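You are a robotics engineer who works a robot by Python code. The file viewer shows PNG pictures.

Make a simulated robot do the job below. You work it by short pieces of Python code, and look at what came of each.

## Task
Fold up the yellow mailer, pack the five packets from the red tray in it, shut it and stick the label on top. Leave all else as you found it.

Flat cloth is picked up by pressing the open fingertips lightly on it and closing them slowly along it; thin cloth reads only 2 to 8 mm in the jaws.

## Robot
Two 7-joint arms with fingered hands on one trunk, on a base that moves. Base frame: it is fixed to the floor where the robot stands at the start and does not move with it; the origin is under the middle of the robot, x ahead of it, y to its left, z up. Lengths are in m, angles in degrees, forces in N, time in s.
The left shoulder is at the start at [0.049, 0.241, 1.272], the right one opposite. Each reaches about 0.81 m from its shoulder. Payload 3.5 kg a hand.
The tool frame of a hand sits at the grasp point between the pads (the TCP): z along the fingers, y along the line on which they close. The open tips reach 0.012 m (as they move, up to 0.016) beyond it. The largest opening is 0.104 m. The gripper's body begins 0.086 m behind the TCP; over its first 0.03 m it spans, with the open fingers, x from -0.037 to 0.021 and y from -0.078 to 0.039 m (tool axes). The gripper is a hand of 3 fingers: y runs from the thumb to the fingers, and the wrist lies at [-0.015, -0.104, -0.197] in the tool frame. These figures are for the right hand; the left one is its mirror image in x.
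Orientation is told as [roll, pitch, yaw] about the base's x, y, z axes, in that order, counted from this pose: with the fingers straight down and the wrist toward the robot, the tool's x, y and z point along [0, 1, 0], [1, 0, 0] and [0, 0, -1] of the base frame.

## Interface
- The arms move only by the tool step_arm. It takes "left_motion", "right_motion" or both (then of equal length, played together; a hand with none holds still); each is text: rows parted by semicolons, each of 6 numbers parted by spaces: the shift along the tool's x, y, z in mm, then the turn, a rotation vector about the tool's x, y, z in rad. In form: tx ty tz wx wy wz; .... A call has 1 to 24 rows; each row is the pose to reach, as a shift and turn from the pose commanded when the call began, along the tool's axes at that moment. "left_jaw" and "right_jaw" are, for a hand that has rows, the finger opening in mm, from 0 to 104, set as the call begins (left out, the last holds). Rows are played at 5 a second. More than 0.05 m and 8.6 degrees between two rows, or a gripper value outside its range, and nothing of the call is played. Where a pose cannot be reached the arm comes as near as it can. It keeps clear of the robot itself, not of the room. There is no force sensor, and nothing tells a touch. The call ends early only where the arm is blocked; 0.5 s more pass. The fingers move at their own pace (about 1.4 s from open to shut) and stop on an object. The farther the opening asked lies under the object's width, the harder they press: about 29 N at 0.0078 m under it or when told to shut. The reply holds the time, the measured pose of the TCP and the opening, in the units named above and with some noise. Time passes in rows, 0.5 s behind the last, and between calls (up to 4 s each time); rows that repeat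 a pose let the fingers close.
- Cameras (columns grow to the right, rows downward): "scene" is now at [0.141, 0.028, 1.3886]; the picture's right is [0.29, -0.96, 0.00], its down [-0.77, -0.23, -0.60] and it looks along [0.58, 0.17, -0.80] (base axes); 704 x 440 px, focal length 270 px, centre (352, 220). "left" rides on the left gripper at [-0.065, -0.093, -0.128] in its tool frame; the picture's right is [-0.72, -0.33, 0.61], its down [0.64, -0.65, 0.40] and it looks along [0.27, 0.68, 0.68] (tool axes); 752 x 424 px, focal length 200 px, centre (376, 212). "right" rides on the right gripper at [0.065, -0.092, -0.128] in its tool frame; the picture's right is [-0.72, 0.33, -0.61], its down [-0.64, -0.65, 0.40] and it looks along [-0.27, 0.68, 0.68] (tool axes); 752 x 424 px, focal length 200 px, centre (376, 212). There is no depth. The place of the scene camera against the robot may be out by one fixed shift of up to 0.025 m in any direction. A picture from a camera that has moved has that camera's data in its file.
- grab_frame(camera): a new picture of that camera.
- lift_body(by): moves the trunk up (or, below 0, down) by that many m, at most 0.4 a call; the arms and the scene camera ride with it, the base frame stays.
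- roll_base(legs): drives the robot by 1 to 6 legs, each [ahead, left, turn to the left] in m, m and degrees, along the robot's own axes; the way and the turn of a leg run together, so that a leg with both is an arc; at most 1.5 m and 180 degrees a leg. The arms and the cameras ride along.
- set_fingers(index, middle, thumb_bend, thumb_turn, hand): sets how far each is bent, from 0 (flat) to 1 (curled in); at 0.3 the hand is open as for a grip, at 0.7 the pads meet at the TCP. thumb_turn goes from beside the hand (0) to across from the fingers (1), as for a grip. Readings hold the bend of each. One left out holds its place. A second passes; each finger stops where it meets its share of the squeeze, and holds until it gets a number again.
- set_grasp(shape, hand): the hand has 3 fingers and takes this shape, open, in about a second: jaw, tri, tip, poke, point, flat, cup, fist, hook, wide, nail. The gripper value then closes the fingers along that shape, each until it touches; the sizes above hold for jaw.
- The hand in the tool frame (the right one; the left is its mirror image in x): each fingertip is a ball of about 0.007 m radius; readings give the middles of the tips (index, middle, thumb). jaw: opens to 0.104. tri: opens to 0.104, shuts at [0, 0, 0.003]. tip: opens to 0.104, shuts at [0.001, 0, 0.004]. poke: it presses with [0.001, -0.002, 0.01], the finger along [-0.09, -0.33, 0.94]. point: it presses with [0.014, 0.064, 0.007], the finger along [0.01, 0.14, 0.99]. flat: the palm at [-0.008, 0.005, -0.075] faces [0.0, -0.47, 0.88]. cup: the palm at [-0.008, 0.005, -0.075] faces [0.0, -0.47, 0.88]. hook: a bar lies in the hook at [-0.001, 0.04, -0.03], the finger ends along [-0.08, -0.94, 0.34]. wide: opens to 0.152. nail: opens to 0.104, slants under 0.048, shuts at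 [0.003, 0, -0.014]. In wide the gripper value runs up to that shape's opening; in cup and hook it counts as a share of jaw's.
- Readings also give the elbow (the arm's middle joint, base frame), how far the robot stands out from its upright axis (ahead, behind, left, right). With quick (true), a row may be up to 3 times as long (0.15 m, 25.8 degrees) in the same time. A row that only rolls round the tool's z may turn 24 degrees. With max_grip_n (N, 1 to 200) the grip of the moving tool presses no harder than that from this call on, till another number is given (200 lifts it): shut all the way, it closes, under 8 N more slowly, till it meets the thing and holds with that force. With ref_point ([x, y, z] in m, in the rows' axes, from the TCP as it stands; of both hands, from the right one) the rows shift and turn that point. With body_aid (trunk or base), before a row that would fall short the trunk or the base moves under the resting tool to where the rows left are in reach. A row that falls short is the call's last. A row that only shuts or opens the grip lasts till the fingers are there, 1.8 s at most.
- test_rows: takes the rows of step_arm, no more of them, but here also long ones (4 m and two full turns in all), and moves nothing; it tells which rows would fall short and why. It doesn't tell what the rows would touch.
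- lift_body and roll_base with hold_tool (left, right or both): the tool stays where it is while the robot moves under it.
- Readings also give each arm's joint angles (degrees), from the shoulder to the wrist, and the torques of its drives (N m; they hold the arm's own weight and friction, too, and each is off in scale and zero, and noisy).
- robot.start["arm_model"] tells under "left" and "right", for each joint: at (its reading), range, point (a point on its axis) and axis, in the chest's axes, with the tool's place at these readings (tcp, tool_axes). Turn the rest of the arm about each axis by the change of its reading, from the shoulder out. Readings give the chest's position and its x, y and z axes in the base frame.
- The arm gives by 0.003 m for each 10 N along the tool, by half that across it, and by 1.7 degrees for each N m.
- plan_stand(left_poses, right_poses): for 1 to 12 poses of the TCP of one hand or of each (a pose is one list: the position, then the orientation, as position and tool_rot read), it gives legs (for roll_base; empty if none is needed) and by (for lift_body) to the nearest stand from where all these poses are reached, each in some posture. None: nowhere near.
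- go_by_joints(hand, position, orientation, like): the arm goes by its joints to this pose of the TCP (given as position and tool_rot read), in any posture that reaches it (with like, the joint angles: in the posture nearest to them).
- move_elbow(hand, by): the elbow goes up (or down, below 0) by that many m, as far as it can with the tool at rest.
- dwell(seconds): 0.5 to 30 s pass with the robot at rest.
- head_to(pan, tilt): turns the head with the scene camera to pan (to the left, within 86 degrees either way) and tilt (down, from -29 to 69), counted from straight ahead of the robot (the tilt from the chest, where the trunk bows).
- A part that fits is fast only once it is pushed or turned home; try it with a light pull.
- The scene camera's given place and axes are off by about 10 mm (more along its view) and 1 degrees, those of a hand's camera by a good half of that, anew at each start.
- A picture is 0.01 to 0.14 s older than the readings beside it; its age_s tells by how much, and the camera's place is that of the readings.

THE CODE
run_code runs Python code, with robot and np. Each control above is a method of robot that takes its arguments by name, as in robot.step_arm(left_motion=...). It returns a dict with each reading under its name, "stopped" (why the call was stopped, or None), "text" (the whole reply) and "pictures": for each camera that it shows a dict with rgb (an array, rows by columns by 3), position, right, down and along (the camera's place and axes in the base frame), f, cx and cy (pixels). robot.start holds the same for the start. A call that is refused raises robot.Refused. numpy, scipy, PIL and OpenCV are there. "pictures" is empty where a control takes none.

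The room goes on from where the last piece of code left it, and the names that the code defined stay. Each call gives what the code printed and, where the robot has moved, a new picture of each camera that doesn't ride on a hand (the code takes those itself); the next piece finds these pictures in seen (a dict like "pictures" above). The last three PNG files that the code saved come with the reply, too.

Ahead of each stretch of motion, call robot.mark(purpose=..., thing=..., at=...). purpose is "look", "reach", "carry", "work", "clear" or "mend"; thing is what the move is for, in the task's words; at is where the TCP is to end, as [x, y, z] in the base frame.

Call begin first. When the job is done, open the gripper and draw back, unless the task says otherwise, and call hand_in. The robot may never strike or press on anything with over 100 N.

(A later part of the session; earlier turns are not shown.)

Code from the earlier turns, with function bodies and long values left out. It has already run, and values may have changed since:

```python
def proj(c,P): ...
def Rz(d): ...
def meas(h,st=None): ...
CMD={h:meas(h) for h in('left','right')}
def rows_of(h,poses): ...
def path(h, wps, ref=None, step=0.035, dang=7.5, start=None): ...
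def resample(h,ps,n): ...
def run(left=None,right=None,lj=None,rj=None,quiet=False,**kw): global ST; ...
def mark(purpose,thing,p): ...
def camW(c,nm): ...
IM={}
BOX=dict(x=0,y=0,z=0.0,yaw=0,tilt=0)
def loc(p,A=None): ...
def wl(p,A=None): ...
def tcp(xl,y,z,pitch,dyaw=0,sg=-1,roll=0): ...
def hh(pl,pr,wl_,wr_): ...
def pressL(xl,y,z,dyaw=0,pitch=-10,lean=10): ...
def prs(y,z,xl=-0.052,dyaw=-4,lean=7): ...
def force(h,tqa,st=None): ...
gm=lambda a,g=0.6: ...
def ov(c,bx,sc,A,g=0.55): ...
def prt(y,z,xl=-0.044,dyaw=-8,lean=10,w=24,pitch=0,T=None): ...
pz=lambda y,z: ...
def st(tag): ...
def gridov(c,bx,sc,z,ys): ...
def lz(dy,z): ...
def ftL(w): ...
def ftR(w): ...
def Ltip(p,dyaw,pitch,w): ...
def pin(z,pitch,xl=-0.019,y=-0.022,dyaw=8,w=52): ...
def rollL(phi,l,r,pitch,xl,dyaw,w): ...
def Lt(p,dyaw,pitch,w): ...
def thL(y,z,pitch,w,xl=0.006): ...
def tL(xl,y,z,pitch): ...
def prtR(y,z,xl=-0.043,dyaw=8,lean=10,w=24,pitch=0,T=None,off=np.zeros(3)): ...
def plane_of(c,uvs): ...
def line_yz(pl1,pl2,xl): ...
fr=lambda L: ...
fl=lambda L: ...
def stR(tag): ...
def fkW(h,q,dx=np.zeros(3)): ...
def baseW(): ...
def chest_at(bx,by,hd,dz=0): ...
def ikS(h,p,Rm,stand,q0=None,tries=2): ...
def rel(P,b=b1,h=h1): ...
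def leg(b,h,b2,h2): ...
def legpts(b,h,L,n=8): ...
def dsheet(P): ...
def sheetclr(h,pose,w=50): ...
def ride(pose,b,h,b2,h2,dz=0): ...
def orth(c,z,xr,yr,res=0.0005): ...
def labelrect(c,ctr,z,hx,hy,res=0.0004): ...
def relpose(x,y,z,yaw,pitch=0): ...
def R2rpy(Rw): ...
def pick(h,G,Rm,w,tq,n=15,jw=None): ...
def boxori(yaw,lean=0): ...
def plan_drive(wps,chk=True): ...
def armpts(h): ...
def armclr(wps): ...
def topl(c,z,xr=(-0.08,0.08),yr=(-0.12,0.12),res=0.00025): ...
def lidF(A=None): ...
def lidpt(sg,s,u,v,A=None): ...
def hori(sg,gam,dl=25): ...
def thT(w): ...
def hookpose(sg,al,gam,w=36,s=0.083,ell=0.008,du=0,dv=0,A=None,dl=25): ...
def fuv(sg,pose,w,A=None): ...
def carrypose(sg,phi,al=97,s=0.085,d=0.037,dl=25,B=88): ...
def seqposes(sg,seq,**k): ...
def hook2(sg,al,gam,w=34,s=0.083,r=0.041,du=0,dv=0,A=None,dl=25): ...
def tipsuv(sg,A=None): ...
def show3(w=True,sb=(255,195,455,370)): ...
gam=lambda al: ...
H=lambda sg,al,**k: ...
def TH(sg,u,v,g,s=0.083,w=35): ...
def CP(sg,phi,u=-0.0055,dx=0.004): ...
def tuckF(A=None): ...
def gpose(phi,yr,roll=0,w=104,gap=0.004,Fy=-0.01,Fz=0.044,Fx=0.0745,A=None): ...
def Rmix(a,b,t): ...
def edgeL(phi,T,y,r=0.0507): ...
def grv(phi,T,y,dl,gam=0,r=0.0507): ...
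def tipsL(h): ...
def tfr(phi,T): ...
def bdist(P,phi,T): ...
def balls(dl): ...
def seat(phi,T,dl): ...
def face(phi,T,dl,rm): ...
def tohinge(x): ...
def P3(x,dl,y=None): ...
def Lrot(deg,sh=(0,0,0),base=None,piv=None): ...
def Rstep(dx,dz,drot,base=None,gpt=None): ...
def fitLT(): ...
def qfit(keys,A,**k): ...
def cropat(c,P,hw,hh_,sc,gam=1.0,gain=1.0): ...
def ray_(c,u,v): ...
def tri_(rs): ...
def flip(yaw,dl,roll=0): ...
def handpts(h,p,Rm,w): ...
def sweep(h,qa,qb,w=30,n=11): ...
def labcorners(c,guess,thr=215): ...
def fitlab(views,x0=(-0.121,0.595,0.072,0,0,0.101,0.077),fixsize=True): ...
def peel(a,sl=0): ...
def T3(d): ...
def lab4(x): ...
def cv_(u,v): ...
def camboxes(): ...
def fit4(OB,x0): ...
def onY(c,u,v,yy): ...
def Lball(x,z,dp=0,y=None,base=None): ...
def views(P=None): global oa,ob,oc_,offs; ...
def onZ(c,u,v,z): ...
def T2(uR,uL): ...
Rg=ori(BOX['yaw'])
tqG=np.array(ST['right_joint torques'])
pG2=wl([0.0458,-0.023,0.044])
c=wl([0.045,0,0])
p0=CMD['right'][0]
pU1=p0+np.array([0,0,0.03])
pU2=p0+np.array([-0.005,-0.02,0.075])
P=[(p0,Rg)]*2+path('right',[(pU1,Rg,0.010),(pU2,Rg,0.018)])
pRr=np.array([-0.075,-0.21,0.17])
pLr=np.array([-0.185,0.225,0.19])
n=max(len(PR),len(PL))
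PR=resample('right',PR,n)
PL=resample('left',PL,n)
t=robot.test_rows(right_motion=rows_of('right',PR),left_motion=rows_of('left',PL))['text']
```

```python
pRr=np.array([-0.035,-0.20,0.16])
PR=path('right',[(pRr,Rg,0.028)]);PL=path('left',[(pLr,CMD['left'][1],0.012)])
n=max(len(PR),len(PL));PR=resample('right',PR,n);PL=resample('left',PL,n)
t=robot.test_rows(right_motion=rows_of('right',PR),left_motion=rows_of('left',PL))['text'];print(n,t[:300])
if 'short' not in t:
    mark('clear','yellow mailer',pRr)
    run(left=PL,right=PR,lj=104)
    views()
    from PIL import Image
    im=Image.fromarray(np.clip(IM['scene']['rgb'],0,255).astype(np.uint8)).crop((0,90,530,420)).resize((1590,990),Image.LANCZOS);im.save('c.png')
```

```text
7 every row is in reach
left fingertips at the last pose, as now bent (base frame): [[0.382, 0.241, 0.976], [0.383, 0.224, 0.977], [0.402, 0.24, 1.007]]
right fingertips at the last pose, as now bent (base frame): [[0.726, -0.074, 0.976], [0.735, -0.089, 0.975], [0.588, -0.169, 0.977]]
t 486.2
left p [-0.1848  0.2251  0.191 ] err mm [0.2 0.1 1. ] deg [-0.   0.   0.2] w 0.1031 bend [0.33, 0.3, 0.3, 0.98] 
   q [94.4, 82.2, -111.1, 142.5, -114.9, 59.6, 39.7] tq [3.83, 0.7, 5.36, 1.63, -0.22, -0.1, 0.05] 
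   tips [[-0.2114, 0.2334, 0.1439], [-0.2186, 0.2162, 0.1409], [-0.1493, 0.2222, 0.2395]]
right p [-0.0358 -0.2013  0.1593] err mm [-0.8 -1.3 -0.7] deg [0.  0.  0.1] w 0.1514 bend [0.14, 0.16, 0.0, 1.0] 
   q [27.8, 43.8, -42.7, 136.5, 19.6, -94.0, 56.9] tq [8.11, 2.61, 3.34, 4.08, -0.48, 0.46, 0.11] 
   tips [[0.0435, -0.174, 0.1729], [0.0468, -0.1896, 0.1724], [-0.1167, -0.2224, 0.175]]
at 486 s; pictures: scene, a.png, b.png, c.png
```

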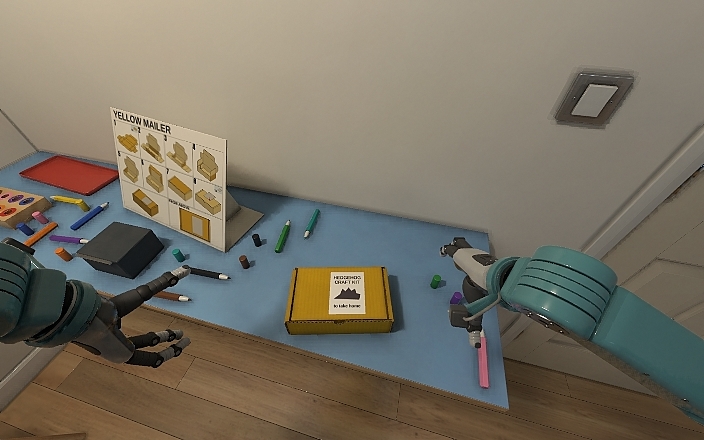

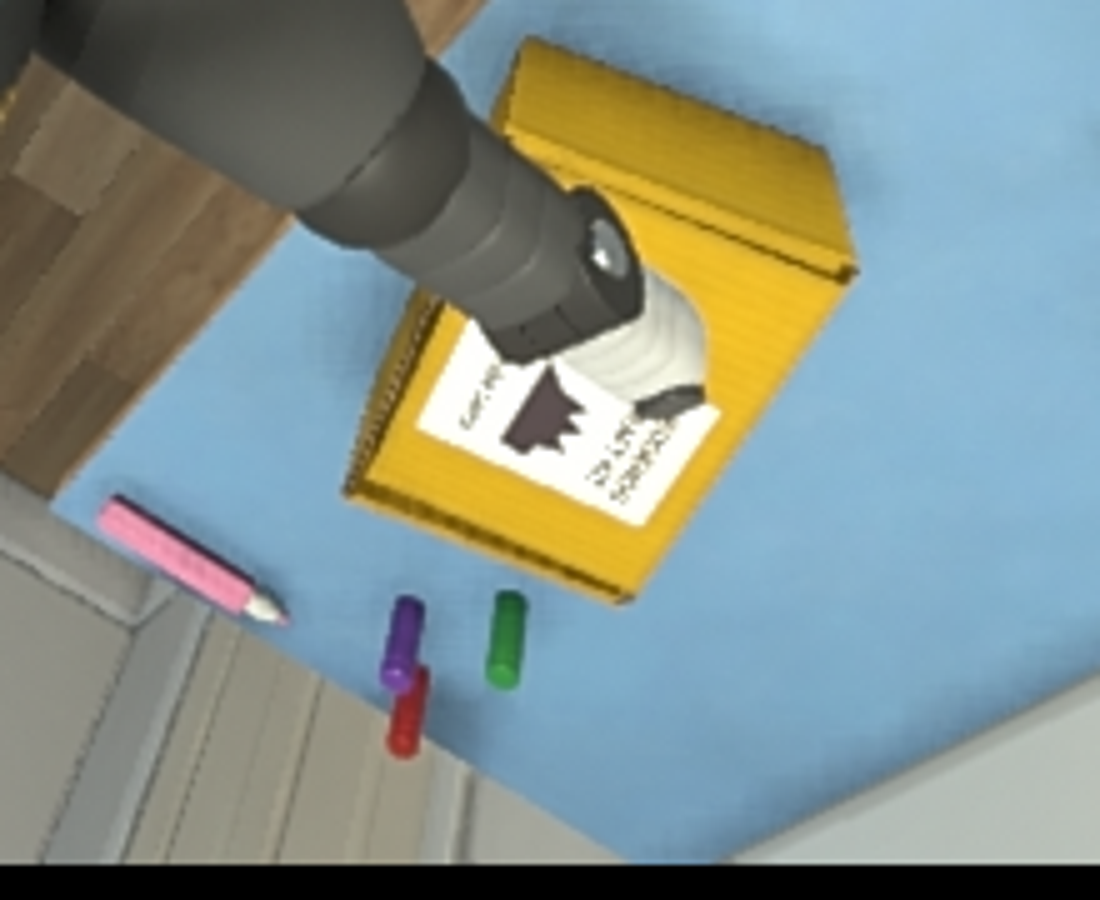

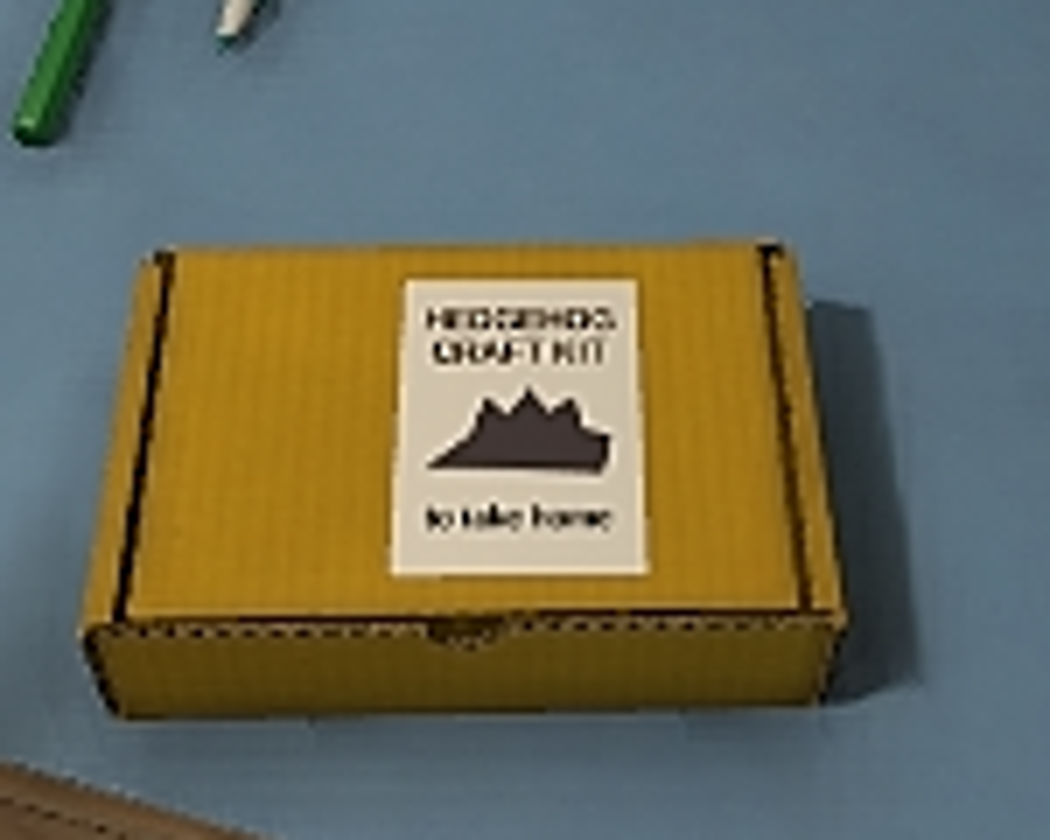

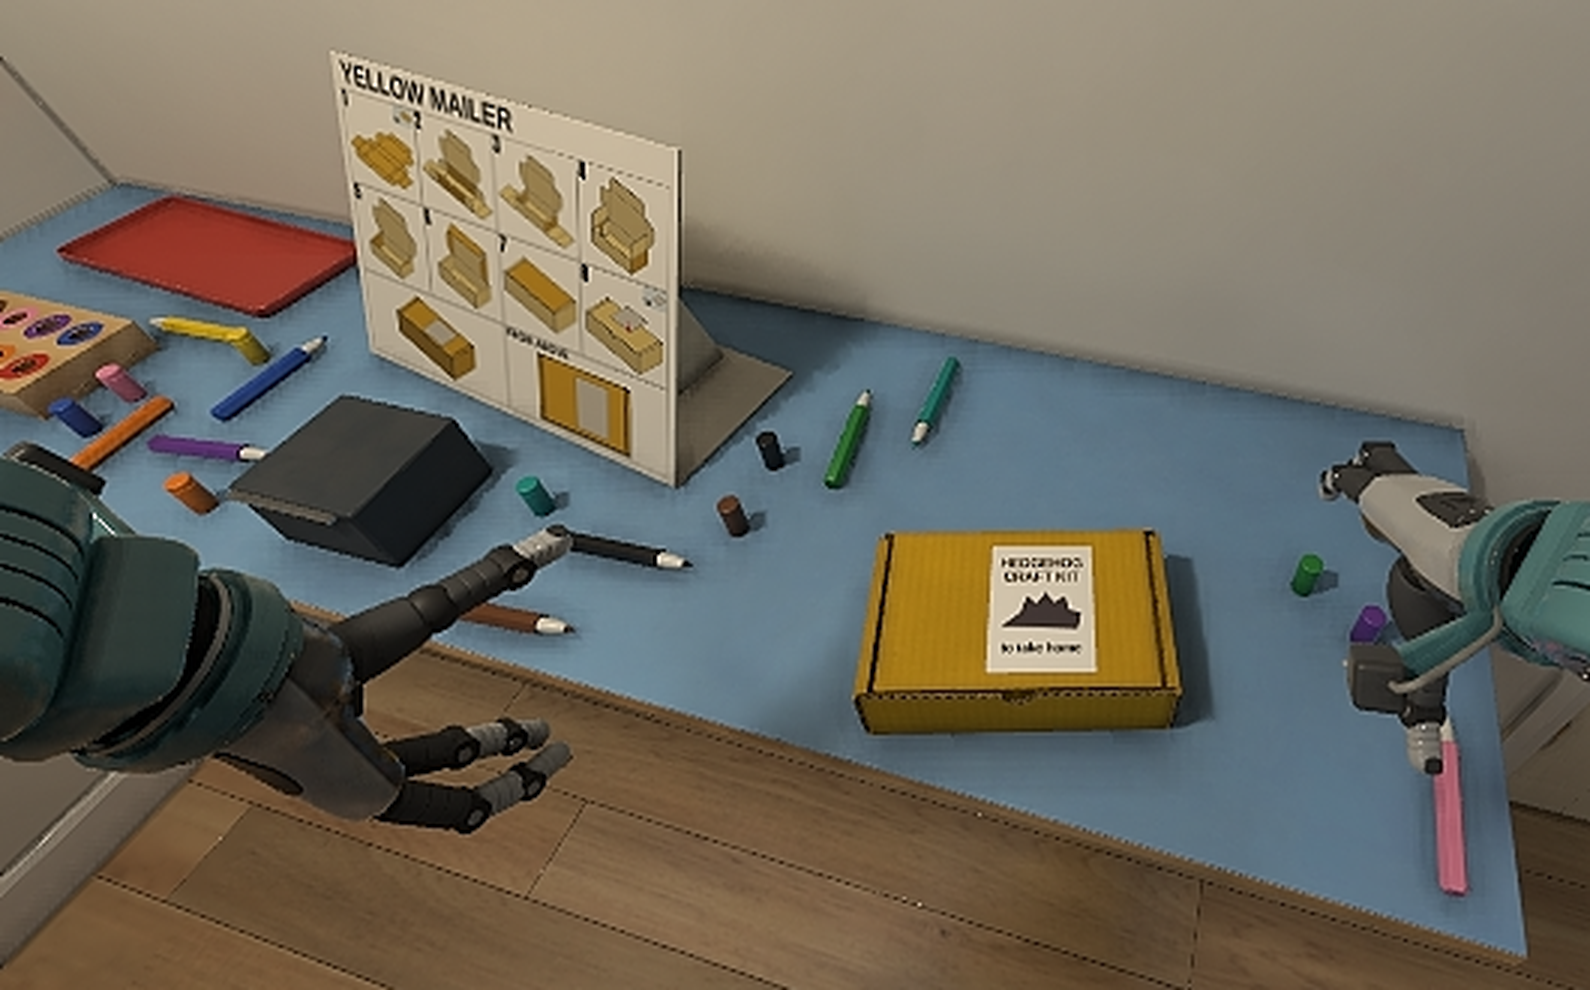

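```python
import cv2
c0=camW(robot.start['pictures']['scene'],'scene');c1=IM['scene']
def ortho(c,z=0.004):
    xs=np.linspace(0.34,-0.17,408);ys=np.linspace(1.45,-0.37,1456)
    Y,X=np.meshgrid(ys,xs);Pw=np.stack([X.ravel(),Y.ravel(),np.full(X.size,z)],1)
    uv=proj(c,Pw).reshape(408,1456,2).astype(np.float32)-0.5
    return cv2.remap(np.clip(c['rgb'],0,255).astype(np.uint8),uv[...,0],uv[...,1],cv2.INTER_CUBIC)
Image.fromarray(np.vstack([ortho(c0),ortho(c1)])).save('a.png')
Image.fromarray(robot.start['pictures']['scene']['rgb'].astype(np.uint8)).resize((1408,880),Image.LANCZOS).save('b.png')
```

```text
at 486 s; pictures: a.png, b.png
```

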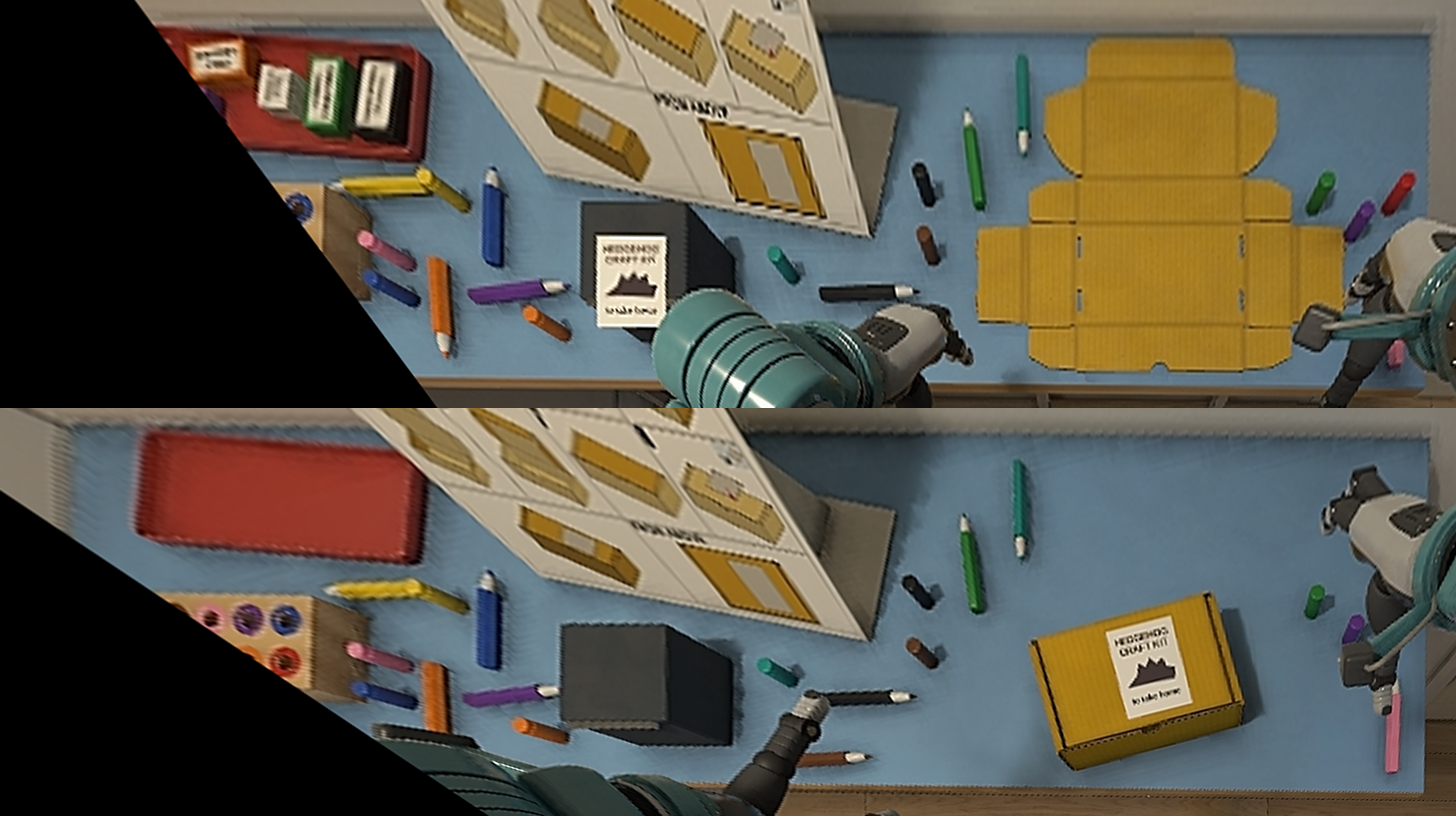

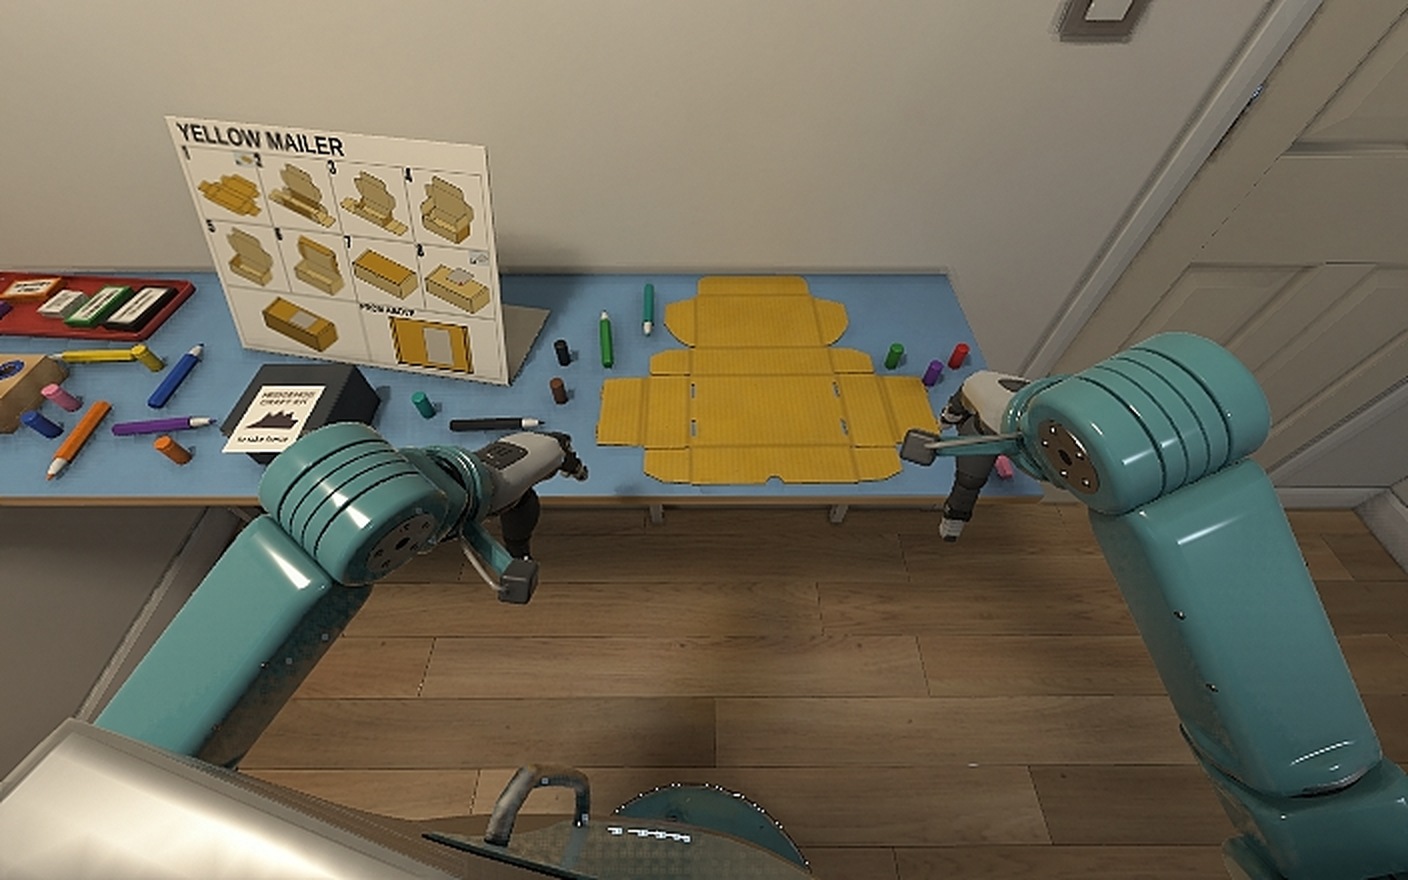

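Request:
hand_in()

```text
Handed in.
```

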